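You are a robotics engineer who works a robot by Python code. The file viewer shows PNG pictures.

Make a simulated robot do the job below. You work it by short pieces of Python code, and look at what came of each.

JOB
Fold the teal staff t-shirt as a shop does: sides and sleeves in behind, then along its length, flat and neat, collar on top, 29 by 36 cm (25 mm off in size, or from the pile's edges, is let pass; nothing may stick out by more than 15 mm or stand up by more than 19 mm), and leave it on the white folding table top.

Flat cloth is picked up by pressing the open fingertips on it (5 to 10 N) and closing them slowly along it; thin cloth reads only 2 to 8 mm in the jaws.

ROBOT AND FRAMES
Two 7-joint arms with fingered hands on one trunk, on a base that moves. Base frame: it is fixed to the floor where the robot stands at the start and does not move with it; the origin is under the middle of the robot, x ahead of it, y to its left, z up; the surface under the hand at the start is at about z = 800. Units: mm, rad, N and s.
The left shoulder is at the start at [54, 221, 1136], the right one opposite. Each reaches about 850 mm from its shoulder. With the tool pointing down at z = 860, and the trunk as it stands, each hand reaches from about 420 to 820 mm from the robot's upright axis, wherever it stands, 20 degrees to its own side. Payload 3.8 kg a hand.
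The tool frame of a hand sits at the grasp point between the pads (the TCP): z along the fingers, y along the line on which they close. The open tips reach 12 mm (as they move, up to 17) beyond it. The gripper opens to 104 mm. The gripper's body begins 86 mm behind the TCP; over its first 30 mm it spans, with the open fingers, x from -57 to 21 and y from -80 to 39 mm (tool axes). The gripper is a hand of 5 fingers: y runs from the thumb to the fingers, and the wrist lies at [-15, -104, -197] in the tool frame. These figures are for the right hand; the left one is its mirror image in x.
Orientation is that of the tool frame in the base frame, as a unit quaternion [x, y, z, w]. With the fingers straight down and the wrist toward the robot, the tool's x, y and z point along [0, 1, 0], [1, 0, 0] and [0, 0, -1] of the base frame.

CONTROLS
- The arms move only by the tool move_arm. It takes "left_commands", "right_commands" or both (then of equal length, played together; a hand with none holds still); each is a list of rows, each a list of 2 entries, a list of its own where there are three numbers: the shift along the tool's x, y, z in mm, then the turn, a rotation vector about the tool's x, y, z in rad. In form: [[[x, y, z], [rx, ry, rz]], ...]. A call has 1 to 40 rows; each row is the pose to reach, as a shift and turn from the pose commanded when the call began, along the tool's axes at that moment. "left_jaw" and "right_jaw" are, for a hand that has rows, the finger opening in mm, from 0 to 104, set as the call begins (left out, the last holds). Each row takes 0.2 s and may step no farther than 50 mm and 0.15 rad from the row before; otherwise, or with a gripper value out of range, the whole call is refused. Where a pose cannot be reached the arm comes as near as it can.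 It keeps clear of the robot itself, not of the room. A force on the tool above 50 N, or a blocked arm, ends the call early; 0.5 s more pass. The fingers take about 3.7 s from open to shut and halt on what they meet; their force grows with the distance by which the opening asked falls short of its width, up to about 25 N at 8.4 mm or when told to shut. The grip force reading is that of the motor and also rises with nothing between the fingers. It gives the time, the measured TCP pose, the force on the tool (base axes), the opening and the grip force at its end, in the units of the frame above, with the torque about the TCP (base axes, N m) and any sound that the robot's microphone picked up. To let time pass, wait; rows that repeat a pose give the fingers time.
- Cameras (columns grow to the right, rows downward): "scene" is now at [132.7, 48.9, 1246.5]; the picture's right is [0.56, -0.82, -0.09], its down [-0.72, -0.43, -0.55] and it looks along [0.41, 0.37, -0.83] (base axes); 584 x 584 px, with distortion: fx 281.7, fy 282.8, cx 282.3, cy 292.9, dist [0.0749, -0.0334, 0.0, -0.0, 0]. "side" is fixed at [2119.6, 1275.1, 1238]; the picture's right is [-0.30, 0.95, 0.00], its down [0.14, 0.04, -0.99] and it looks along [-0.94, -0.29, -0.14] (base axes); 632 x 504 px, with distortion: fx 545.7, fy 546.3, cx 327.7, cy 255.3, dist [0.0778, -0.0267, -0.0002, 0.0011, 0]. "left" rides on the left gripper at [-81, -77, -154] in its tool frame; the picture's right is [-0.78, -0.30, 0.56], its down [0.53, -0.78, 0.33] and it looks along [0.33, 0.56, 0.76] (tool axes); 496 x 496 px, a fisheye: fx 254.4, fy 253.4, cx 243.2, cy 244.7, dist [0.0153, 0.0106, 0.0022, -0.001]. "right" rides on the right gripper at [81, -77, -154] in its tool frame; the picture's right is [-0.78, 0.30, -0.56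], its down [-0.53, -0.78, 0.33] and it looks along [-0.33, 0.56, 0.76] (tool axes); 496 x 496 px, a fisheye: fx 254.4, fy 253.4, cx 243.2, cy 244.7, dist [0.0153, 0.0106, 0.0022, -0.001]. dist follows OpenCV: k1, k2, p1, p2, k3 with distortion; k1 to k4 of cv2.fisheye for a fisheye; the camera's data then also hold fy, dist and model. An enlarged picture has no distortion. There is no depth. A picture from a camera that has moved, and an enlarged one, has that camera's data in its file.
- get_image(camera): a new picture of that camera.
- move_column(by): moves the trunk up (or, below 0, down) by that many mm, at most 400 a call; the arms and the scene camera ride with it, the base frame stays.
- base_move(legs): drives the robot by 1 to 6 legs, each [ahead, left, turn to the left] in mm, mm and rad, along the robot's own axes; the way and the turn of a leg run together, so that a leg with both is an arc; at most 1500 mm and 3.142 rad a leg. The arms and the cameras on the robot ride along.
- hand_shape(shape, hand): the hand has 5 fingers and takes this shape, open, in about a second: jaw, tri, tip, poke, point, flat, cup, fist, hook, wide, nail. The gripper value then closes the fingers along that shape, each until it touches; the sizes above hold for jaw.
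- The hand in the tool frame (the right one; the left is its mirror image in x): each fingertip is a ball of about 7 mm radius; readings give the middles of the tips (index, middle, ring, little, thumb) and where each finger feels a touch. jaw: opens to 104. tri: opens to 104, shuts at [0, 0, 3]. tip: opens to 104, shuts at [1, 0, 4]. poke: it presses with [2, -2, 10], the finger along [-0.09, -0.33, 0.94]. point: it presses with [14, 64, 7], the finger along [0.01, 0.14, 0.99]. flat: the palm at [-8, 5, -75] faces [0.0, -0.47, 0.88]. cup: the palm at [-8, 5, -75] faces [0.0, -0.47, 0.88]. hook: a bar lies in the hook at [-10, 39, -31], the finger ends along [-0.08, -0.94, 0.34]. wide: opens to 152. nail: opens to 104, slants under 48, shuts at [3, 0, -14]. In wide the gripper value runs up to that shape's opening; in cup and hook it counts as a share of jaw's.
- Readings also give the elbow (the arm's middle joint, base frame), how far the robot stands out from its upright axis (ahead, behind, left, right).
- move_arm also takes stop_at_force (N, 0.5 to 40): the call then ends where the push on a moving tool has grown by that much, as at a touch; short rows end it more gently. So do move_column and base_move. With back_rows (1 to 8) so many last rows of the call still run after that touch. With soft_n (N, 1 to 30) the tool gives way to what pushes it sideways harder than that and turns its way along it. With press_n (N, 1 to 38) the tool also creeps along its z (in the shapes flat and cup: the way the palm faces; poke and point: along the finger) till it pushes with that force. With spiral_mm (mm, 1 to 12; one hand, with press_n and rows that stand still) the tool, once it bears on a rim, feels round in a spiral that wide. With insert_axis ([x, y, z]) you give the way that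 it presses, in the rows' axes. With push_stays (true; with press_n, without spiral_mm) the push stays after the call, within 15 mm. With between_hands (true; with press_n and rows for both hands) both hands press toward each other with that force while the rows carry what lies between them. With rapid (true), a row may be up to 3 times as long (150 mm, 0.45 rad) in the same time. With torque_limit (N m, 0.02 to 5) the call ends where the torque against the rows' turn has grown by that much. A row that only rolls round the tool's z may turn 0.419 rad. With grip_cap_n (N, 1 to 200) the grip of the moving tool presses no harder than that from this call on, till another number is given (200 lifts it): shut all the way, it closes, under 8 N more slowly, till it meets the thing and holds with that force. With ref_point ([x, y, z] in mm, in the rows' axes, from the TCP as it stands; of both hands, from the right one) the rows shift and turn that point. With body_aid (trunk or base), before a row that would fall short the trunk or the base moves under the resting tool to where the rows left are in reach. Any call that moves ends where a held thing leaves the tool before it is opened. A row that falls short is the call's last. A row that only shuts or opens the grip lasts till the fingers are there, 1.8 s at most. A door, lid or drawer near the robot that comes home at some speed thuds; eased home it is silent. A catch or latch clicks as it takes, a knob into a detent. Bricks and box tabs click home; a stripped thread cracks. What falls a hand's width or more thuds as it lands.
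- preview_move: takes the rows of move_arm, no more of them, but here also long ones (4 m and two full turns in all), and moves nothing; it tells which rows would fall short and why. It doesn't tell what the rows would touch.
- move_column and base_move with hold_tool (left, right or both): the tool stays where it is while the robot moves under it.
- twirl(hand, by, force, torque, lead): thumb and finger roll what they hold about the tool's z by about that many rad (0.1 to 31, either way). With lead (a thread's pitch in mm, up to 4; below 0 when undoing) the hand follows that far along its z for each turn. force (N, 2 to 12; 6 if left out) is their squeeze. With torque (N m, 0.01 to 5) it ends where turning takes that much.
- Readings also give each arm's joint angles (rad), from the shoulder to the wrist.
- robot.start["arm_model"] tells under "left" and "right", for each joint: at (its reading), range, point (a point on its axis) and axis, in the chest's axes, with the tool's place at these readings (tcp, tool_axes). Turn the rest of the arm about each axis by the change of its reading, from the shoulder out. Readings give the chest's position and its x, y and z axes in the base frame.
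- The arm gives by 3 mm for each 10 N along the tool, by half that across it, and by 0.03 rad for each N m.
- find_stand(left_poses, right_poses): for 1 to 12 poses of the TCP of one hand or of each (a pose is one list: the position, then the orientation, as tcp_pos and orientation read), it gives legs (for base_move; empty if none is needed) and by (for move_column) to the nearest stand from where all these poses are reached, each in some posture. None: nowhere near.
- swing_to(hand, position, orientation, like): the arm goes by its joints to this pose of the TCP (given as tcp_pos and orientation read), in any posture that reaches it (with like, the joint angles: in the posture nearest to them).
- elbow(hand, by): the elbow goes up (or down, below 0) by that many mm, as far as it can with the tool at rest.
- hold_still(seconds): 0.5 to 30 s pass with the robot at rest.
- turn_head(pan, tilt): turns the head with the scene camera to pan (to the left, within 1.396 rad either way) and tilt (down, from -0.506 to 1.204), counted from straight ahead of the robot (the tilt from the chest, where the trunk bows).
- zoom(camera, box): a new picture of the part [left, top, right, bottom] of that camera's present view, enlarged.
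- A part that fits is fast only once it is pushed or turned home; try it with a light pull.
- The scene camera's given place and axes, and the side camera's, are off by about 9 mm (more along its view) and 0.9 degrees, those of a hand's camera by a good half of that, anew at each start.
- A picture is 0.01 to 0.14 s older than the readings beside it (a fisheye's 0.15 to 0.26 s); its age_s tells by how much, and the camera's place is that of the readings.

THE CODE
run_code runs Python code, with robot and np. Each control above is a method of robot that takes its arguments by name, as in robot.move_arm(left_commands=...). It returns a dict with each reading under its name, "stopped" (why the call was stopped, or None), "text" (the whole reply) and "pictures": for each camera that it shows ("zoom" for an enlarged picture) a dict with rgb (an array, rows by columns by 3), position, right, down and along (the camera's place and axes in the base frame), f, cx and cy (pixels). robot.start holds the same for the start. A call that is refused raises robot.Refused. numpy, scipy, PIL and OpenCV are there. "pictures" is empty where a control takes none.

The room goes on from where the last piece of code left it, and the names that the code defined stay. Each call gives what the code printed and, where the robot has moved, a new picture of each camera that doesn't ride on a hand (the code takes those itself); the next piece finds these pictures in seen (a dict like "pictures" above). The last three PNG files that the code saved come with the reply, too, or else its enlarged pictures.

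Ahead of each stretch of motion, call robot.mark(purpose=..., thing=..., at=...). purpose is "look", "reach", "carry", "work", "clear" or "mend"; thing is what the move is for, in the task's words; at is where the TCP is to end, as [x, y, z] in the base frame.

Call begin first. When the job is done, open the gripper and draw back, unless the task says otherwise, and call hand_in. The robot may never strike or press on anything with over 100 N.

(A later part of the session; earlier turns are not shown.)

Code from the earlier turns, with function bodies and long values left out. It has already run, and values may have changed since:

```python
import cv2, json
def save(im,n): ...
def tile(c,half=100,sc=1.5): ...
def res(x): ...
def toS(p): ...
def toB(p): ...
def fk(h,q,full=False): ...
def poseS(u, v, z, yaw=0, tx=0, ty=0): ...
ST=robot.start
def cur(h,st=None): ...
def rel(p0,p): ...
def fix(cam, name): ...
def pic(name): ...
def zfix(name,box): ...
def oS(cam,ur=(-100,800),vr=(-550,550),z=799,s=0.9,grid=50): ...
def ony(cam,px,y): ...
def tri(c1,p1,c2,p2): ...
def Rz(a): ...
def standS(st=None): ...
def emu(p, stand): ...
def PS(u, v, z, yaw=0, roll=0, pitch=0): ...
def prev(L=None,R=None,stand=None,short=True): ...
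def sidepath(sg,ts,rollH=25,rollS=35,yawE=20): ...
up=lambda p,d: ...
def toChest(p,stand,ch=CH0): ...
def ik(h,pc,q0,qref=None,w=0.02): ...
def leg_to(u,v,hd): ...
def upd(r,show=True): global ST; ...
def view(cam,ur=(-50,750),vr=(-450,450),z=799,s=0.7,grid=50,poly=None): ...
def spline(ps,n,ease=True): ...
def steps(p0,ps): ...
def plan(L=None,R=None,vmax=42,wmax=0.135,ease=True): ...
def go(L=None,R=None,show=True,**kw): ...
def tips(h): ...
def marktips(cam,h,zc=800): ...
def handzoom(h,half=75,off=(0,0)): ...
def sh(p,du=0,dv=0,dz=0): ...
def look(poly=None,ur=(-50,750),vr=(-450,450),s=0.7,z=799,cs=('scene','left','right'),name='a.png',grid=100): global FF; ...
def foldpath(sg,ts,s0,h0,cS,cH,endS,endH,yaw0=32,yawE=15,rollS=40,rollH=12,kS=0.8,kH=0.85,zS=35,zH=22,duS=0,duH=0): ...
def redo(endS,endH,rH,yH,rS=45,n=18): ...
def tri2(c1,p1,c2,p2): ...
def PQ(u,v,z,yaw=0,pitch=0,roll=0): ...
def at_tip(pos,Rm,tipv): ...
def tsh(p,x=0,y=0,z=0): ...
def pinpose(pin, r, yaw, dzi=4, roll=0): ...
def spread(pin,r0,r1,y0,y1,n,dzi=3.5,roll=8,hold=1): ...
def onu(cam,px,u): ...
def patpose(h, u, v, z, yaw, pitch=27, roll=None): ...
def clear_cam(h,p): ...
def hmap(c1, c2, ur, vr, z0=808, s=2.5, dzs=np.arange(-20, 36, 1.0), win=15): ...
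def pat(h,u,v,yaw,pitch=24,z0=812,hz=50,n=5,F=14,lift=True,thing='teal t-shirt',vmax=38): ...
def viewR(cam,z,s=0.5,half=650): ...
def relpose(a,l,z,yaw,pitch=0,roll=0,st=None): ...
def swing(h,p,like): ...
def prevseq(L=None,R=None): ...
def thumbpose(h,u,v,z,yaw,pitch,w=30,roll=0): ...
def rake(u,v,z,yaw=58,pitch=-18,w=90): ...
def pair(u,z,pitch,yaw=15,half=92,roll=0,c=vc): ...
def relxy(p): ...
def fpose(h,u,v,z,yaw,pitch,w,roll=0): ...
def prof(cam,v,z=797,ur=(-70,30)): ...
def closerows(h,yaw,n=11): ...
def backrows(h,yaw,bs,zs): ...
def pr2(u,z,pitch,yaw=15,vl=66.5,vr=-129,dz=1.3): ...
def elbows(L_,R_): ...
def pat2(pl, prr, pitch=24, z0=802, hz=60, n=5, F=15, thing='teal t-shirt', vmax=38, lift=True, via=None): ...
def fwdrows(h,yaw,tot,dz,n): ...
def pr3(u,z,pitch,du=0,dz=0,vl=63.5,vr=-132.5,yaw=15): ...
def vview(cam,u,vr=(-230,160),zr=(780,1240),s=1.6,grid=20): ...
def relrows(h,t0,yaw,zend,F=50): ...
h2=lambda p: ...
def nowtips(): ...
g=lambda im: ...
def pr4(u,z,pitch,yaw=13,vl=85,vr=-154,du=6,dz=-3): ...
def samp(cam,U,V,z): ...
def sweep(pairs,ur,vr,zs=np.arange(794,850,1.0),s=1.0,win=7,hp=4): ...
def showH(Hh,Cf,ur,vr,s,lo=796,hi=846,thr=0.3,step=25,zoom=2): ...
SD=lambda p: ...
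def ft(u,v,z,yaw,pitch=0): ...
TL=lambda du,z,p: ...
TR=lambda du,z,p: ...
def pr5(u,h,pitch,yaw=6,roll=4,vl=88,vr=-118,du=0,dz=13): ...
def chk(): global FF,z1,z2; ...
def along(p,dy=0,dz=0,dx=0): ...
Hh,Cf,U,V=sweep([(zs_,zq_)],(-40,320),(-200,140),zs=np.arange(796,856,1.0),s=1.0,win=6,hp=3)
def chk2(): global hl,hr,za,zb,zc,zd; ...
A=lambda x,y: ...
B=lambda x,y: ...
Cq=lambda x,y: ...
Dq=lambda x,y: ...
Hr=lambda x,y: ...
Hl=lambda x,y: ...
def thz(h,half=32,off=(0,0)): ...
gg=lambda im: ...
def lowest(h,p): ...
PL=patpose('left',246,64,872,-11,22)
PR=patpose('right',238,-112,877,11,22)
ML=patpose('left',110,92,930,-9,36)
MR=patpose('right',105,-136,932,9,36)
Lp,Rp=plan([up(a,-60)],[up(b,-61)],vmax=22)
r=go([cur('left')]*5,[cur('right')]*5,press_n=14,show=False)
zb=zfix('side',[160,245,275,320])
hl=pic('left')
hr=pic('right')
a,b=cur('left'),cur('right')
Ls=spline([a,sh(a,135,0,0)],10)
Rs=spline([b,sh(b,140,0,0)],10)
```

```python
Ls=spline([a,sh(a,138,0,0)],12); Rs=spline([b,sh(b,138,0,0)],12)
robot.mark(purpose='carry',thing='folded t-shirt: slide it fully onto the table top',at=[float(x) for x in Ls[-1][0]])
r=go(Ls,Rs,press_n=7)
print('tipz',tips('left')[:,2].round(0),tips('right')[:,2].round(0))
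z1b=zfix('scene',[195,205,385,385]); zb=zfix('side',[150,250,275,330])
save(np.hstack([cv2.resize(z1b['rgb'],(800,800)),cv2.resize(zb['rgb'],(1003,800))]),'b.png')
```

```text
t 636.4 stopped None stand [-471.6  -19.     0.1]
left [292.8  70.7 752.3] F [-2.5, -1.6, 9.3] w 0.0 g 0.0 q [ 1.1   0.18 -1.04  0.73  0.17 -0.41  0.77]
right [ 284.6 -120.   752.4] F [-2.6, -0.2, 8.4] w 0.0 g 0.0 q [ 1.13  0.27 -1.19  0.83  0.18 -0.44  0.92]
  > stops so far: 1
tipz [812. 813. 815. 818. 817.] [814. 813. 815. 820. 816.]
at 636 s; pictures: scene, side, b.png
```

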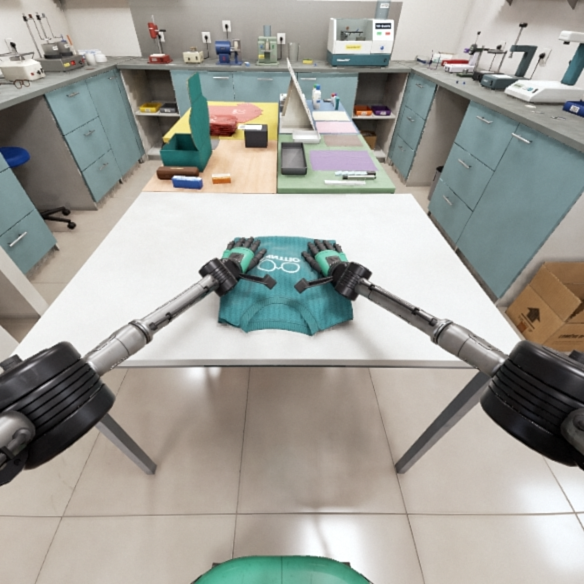

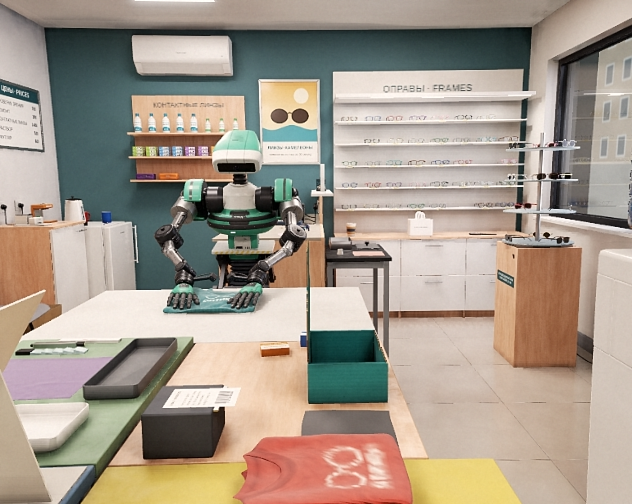

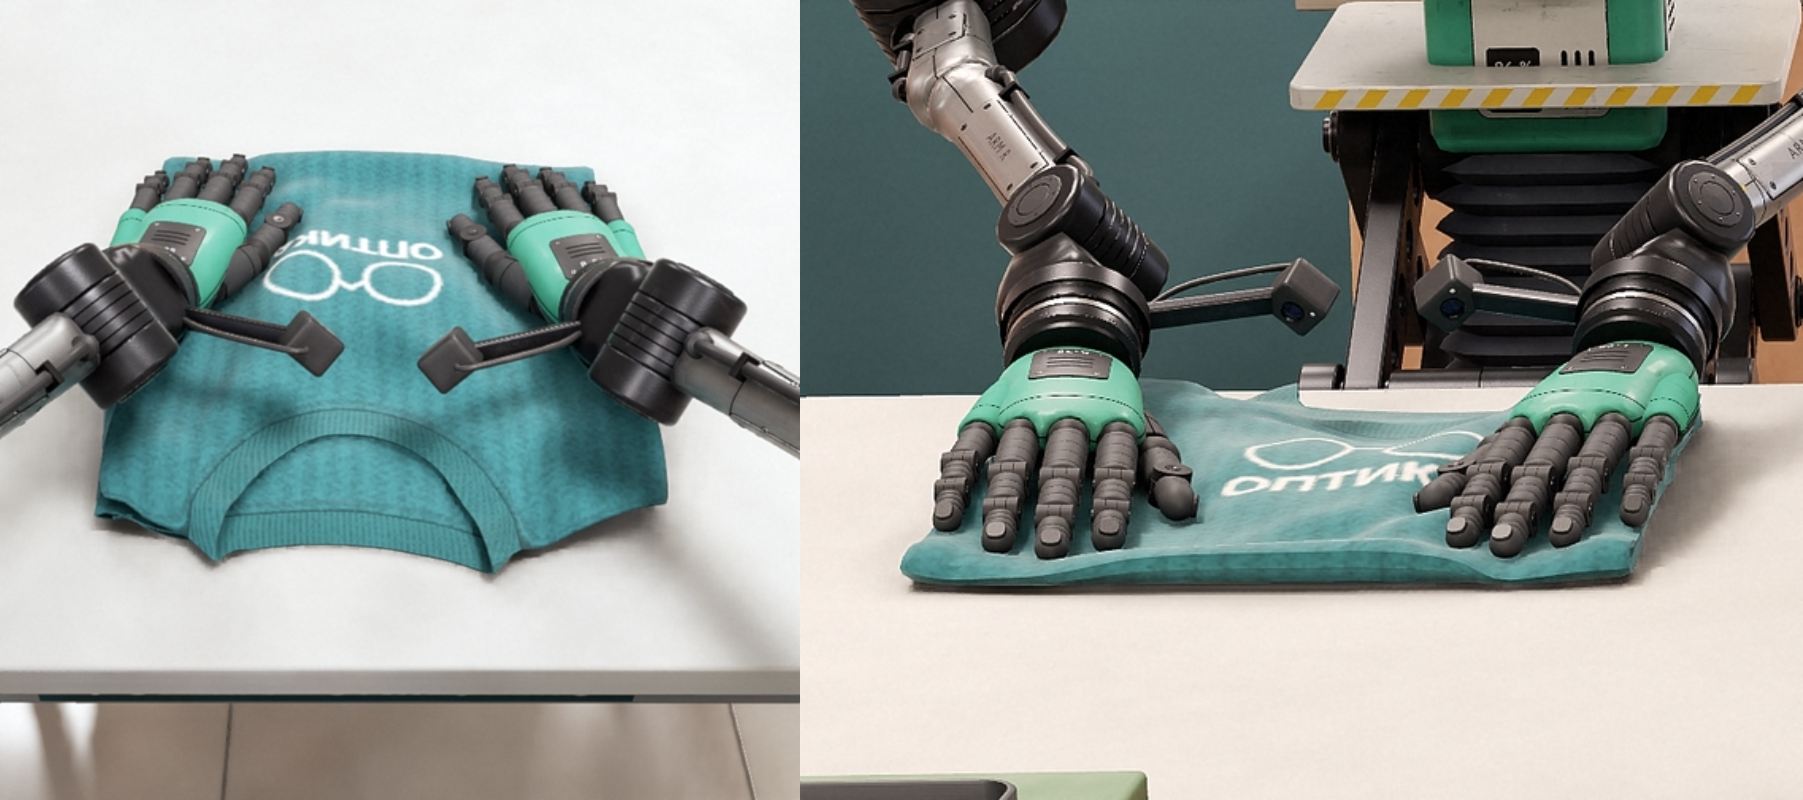

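```python
a,b=cur('left'),cur('right')
PL=patpose('left',235,70,905,-12,20); PR=patpose('right',232,-116,910,12,20)
robot.mark(purpose='reach',thing='folded t-shirt: sleeve humps',at=[float(x) for x in PL[0]])
Lp,Rp=plan([up(a,30),sh(a,-30,2,78),PL],[up(b,30),sh(b,-30,-2,78),PR],vmax=34); print(len(Lp),prev(Lp,Rp))
go(Lp,Rp)
z1b=zfix('scene',[195,205,385,385]); zb=zfix('side',[152,262,272,330])
save(np.hstack([cv2.resize(z1b['rgb'],(800,800)),cv2.resize(zb['rgb'],(1003,800))]),'a.png')
hl=pic('left'); hr=pic('right')
save(np.hstack([cv2.resize(g(hl['rgb']),(800,800)),cv2.resize(g(hr['rgb']),(800,800))]),'b.png')
save(np.hstack([vview(zb,u,(-200,150),(785,880),2.6,10) for u in (390,250)]),'c.png')
```

```text
8 every row is in reach
t 638.6 stopped None stand [-471.6  -19.     0.1]
left [147.7  79.9 852.4] F [0.1, -0.4, 0.2] w 95.9 g 0.1 q [ 0.96  0.66 -1.01  1.8   0.27 -1.04  0.87]
right [ 144.3 -125.6  855.9] F [-0.2, 0.6, -1.2] w 95.9 g 0.0 q [ 1.09  0.75 -1.17  1.82  0.33 -1.    0.98]
  > stops so far: 1
at 639 s; pictures: scene, side, a.png, b.png, c.png
```

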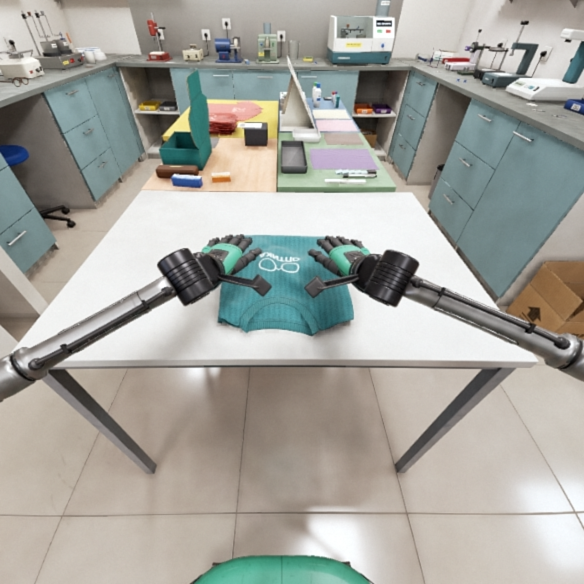

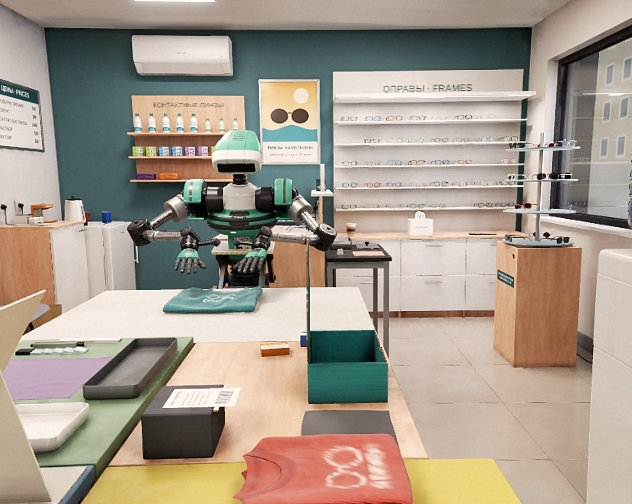

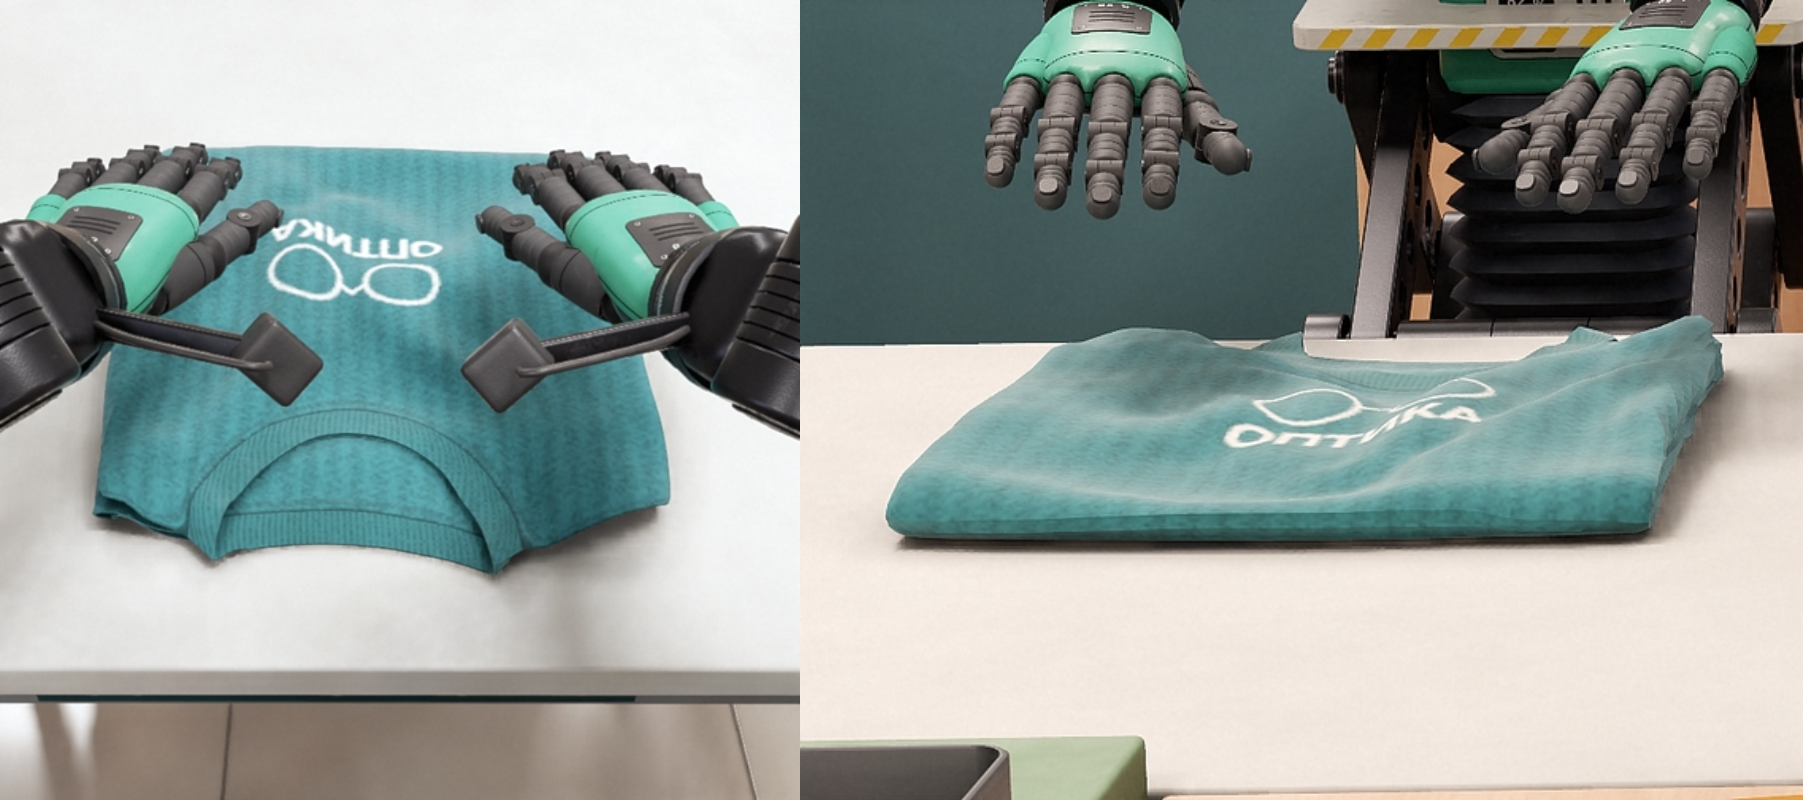

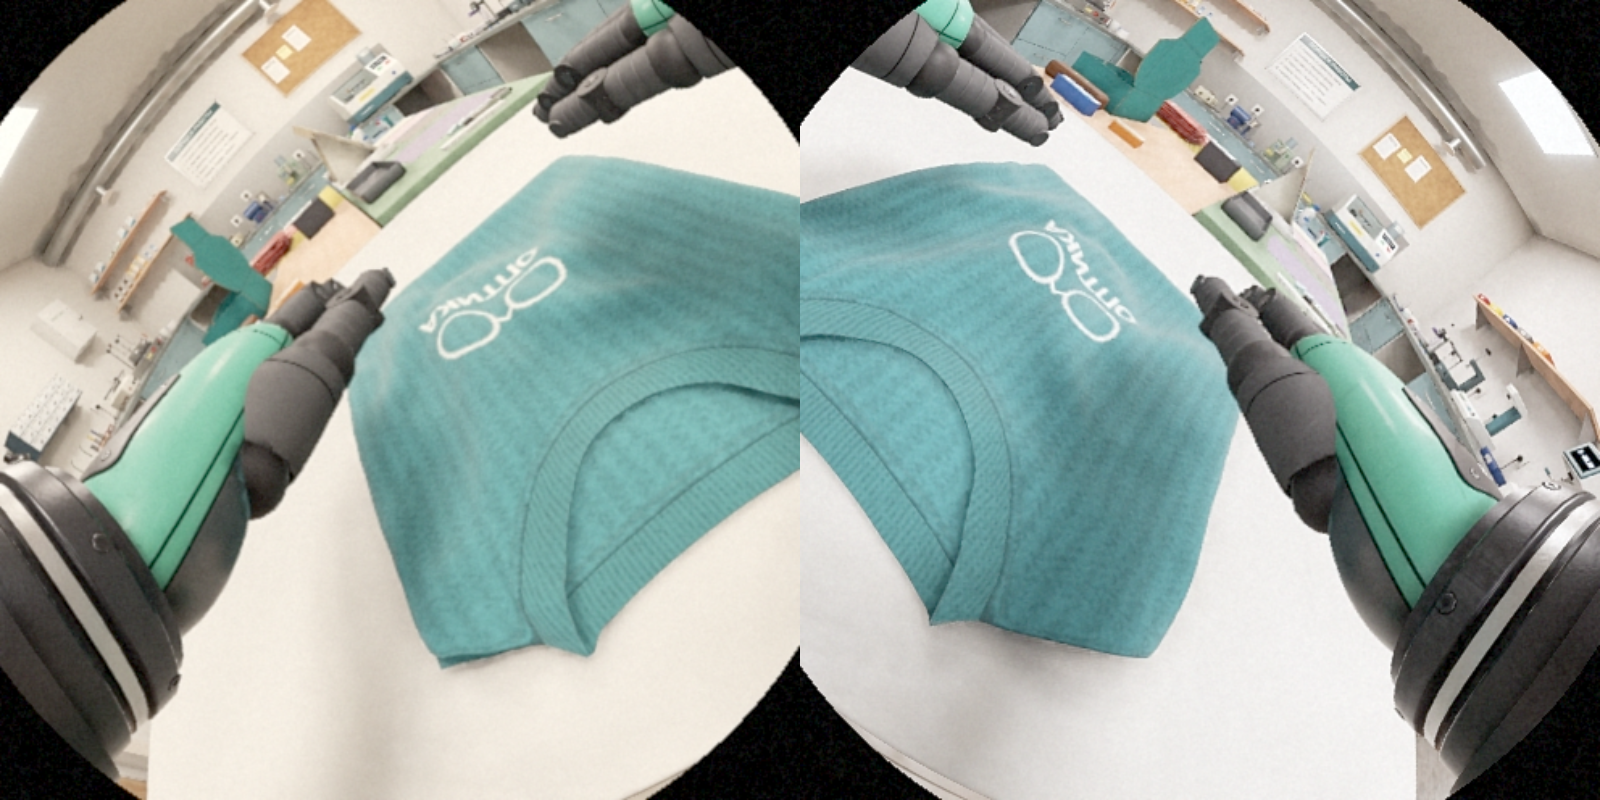

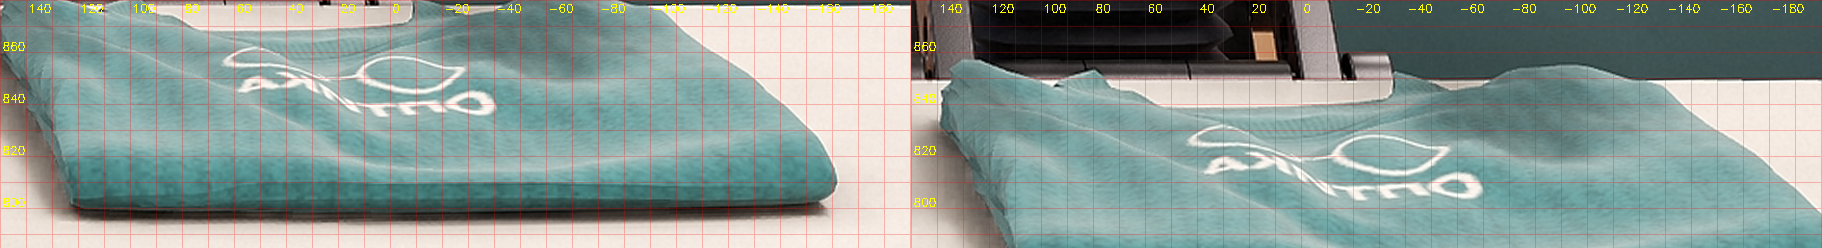

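```python
def hmap(ur=(20,430),vr=(-200,150),zs=np.arange(790,850,1.0),win=8,hp=4,pairs='sl,sr',thr=0.25,name='a.png',box=[195,205,385,385],extra=()):
    global HC,Hh,Cf
    HC={'s':zfix('scene',box),'l':pic('left'),'r':pic('right')}
    ims=[]; out=[]
    for grp in pairs.split(';'):
        Hh,Cf,U,V=sweep([(HC[p[0]],HC[p[1]]) for p in grp.split(',')],ur,vr,zs=zs,s=1.0,win=win,hp=hp)
        ims.append(showH(Hh,Cf,ur,vr,1.0,796,846,thr,20,2)); out.append((Hh,Cf))
    save(np.hstack(ims),name); return out
o=hmap(pairs='sl;sr;lr',zs=np.arange(790,862,1.0))
```

```text
at 639 s; pictures: none, as the robot has not moved
```

View /workdir/runs/start0/a.png

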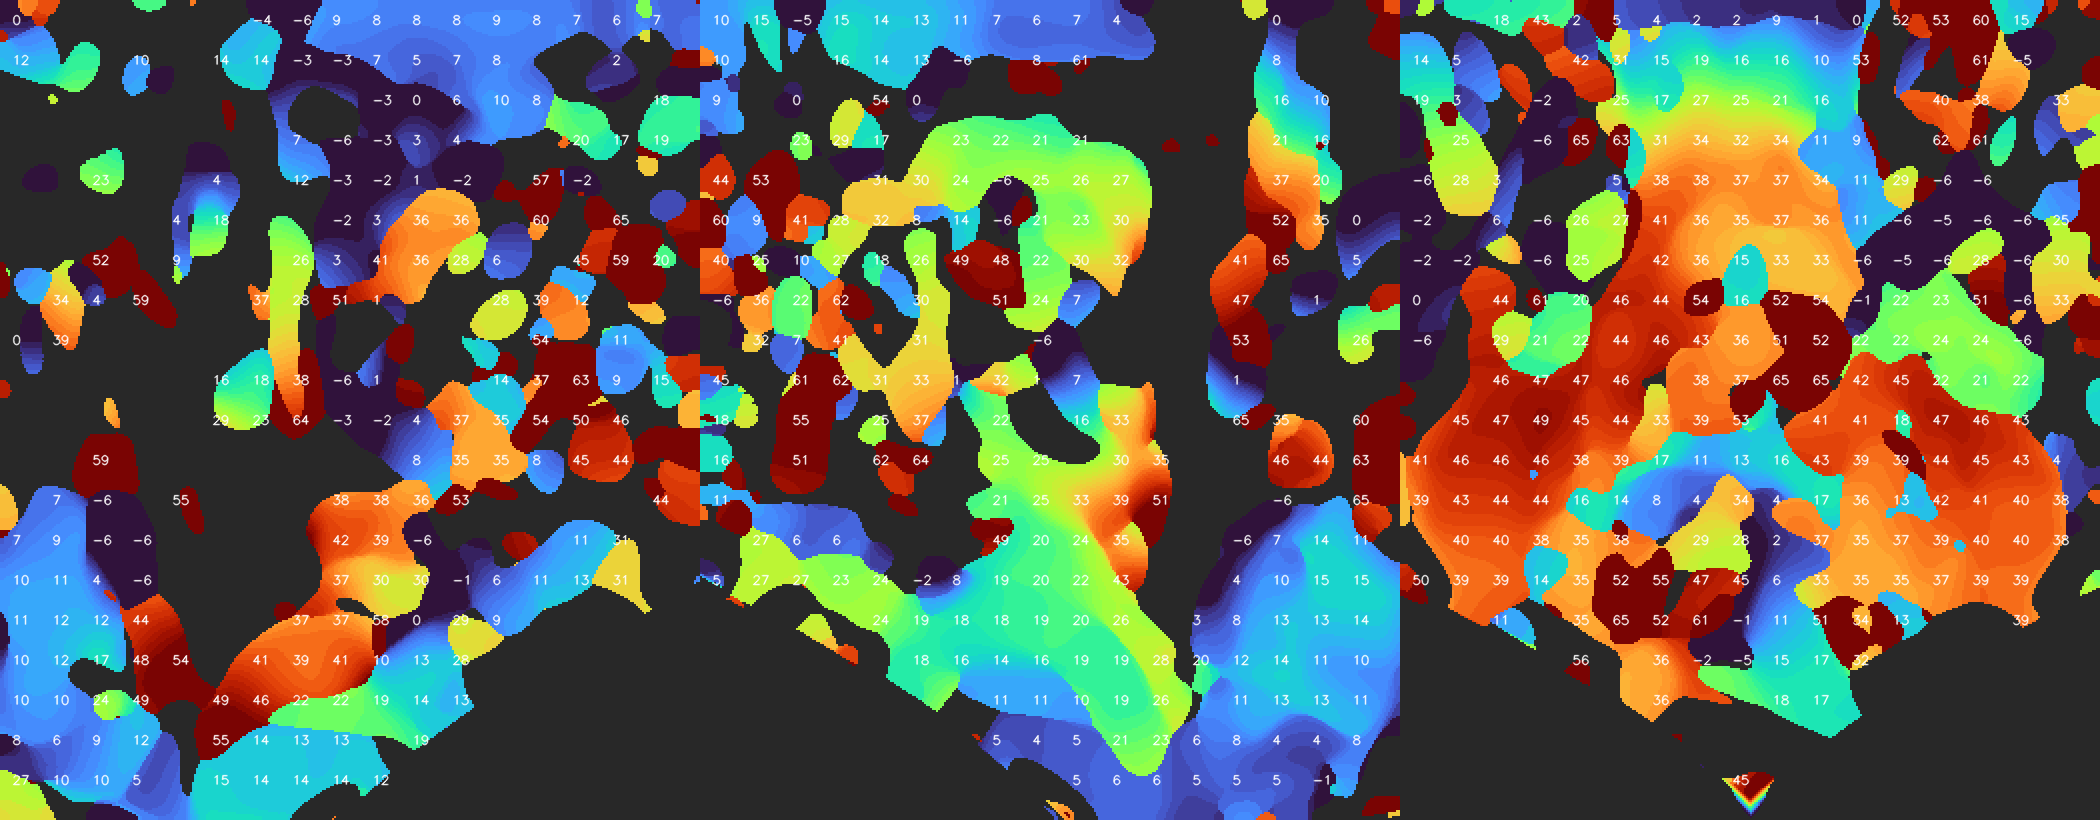

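```python
pat2((268,68,-12),(262,-118,12),pitch=23,z0=814,hz=55,n=6,F=16,thing='folded t-shirt: pat the sleeve humps flat')
pat2((188,74,-12),(186,-118,12),pitch=22,z0=812,hz=55,n=6,F=16,thing='folded t-shirt: pat the shoulders flat')
def meas():
    global z1b,zb,hl,hr
    z1b=zfix('scene',[195,205,385,385]); zb=zfix('side',[152,262,272,330])
    save(np.hstack([cv2.resize(z1b['rgb'],(800,800)),cv2.resize(zb['rgb'],(1003,800))]),'a.png')
    hl=pic('left'); hr=pic('right')
    save(np.hstack([cv2.resize(g(hl['rgb']),(800,800)),cv2.resize(g(hr['rgb']),(800,800))]),'b.png')
    save(np.vstack([vview(zb,u,(-200,170),(785,885),4,10) for u in (390,200)]),'c.png')
meas()
```

```text
left elbow z [949. 942.]
right elbow z [975. 967.]
  > stops so far: 1
  > left_mean force: [0.75, -0.15, 7.75]
  > right_mean force: [0.06, 1.58, 7.01]
  > stops so far: 1
F [2.6, 0.4, 13.0] [1.0, 2.3, 12.8] tipz [811. 814. 812. 815. 812.] [815. 815. 816. 817. 815.] None elb 932.0 958.1
  > stops so far: 1
left elbow z [947. 933.]
right elbow z [982. 965.]
  > stops so far: 1
  > left_mean force: [1.04, -0.25, 6.96]
  > right_mean force: [0.8, 1.19, 7.3]
  > stops so far: 1
F [3.1, 0.3, 11.9] [2.4, 1.8, 13.0] tipz [809. 810. 812. 813. 812.] [815. 815. 814. 816. 815.] None elb 927.0 956.8
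  > stops so far: 1
at 648 s; pictures: scene, side, a.png, b.png, c.png
```

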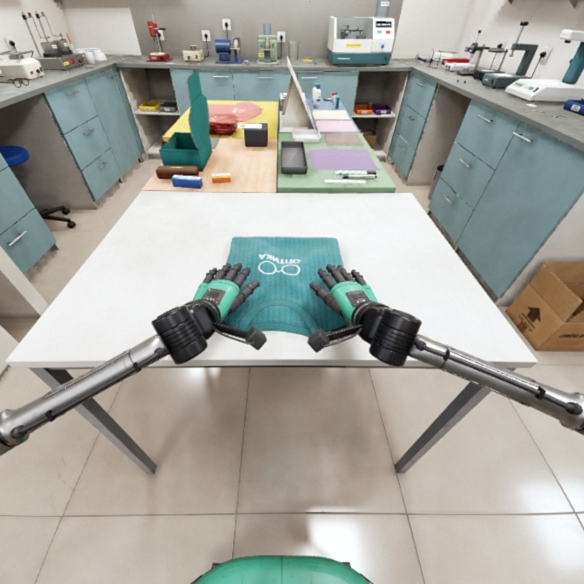

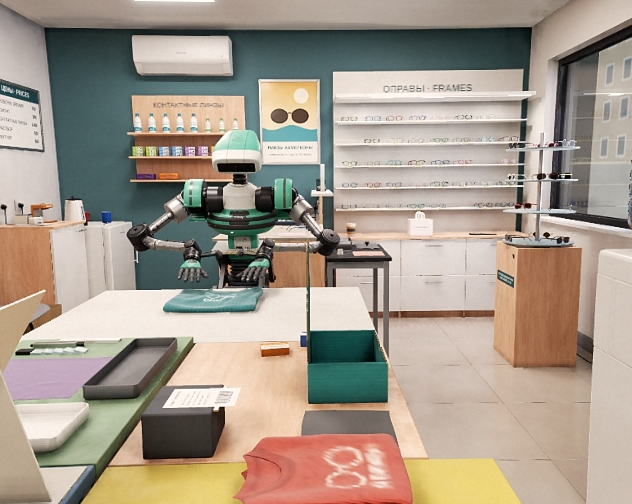

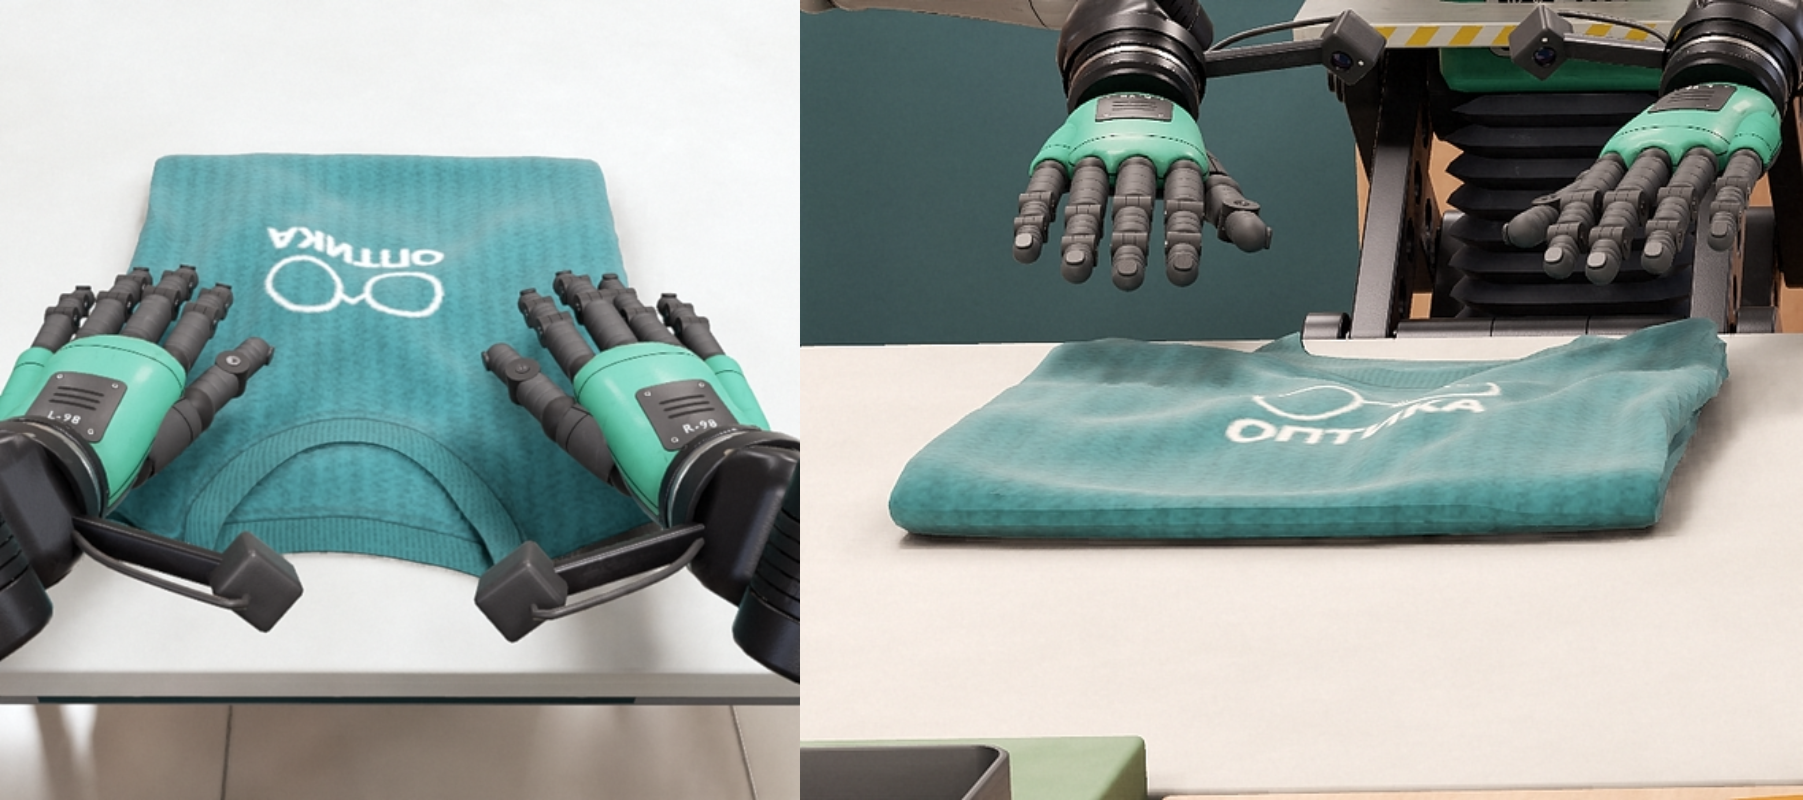

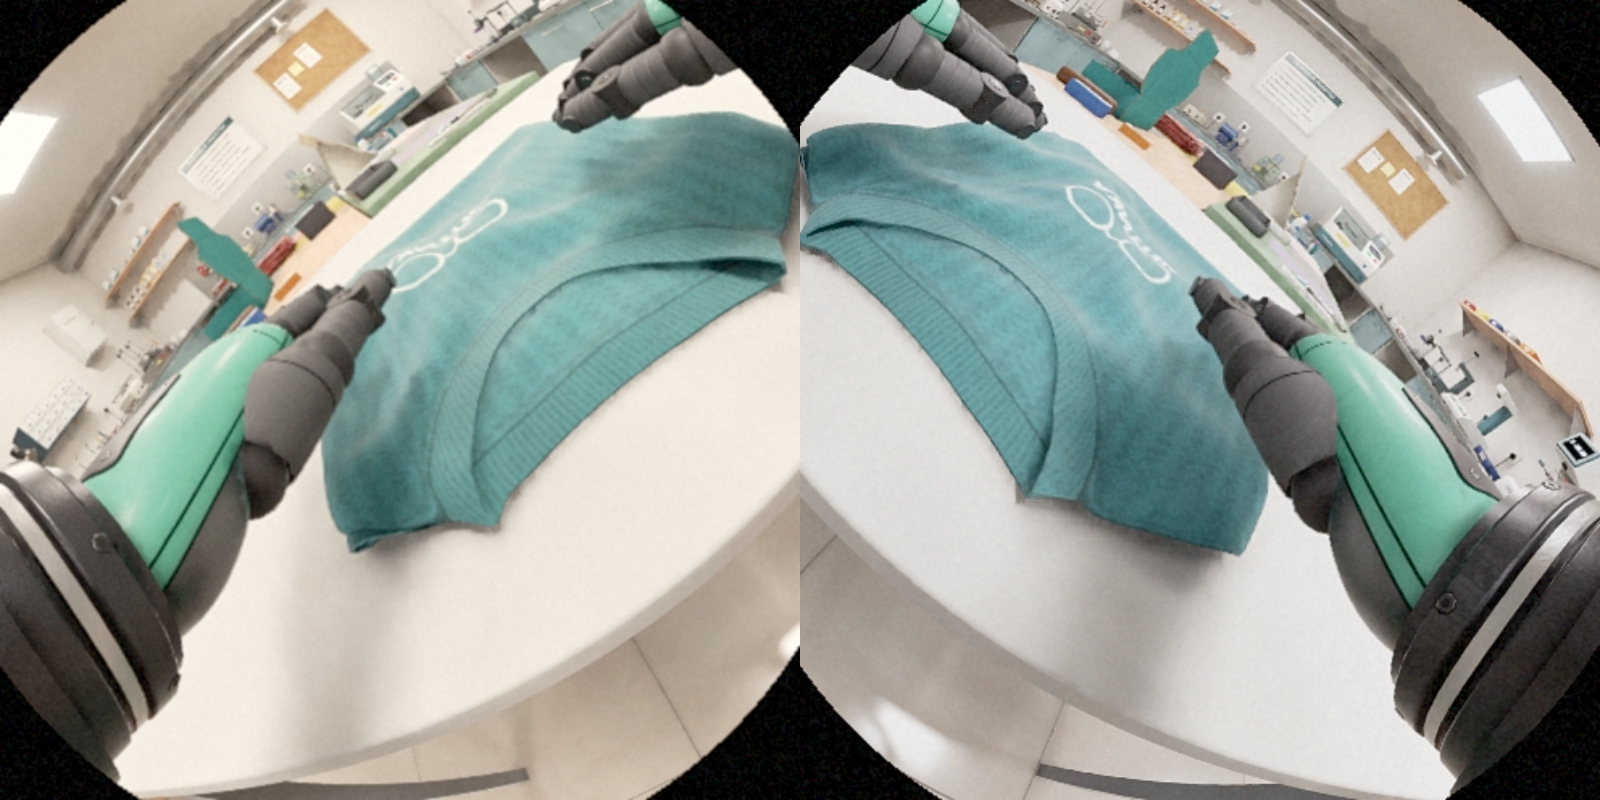

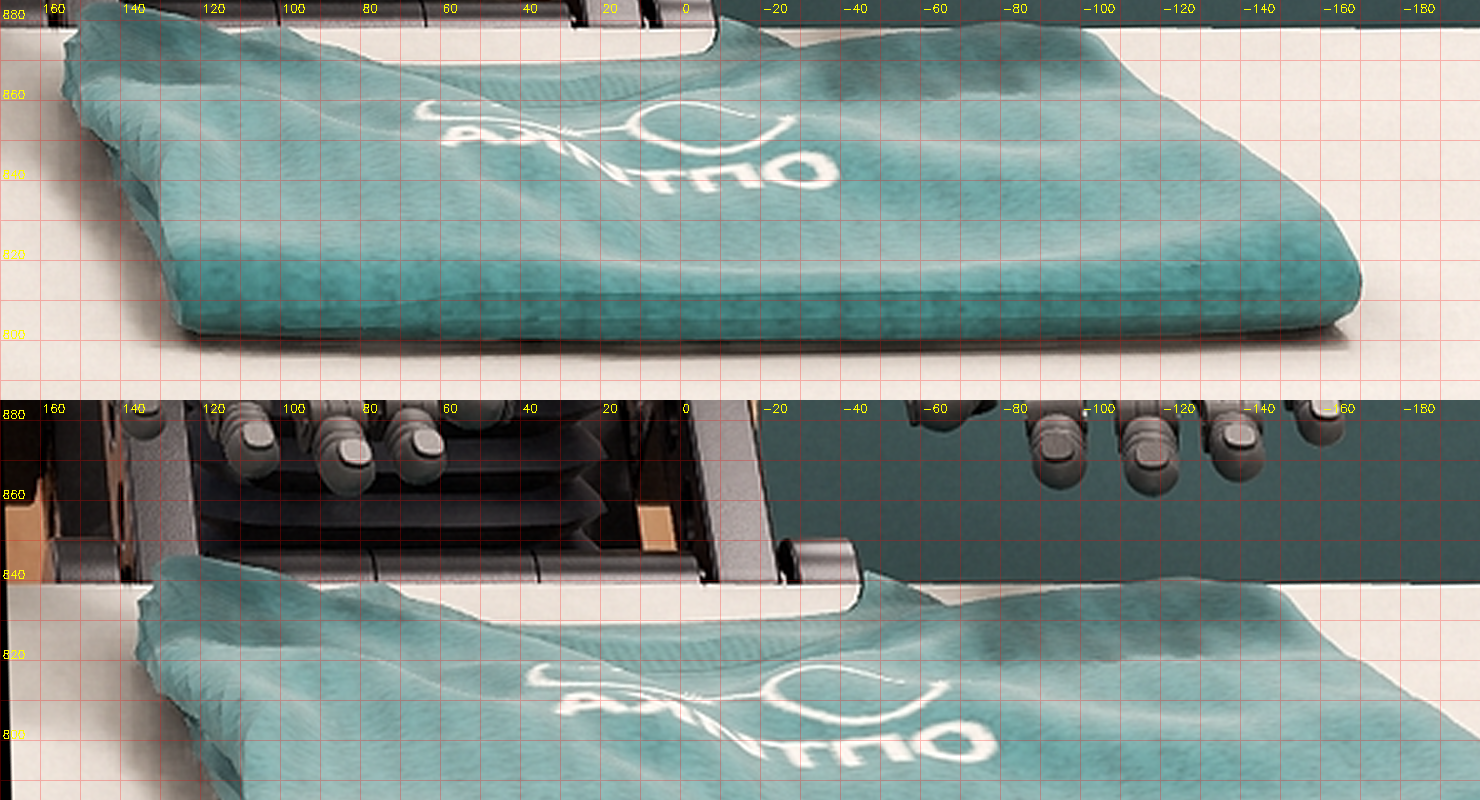

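```python
PL=patpose('left',185,205,965,-24,16); PR=patpose('right',185,-250,968,24,16)
robot.mark(purpose='clear',thing='folded t-shirt',at=[float(x) for x in PL[0]])
Lp,Rp=plan([PL],[PR],vmax=36); print(len(Lp),prev(Lp,Rp),clear_cam('left',PL),clear_cam('right',PR))
go(Lp,Rp)
meas()
```

```text
7 every row is in reach (array([ -46.,  200., 1045.]), array([ -44.,  301., 1083.])) (array([ -46., -245., 1048.]), array([ -44., -346., 1086.]))
t 650.7 stopped None stand [-471.6  -19.     0.1]
left [ 95.9 234.1 922.8] F [0.0, -0.2, 0.1] w 95.9 g 0.1 q [ 0.94  1.26 -0.85  1.99  1.03 -0.74  0.35]
right [  95.2 -279.5  924.5] F [-0.6, 1.2, -0.4] w 95.9 g 0.0 q [ 1.16  1.32 -1.09  1.98  1.09 -0.68  0.36]
  > stops so far: 1
at 651 s; pictures: scene, side, a.png, b.png, c.png
```

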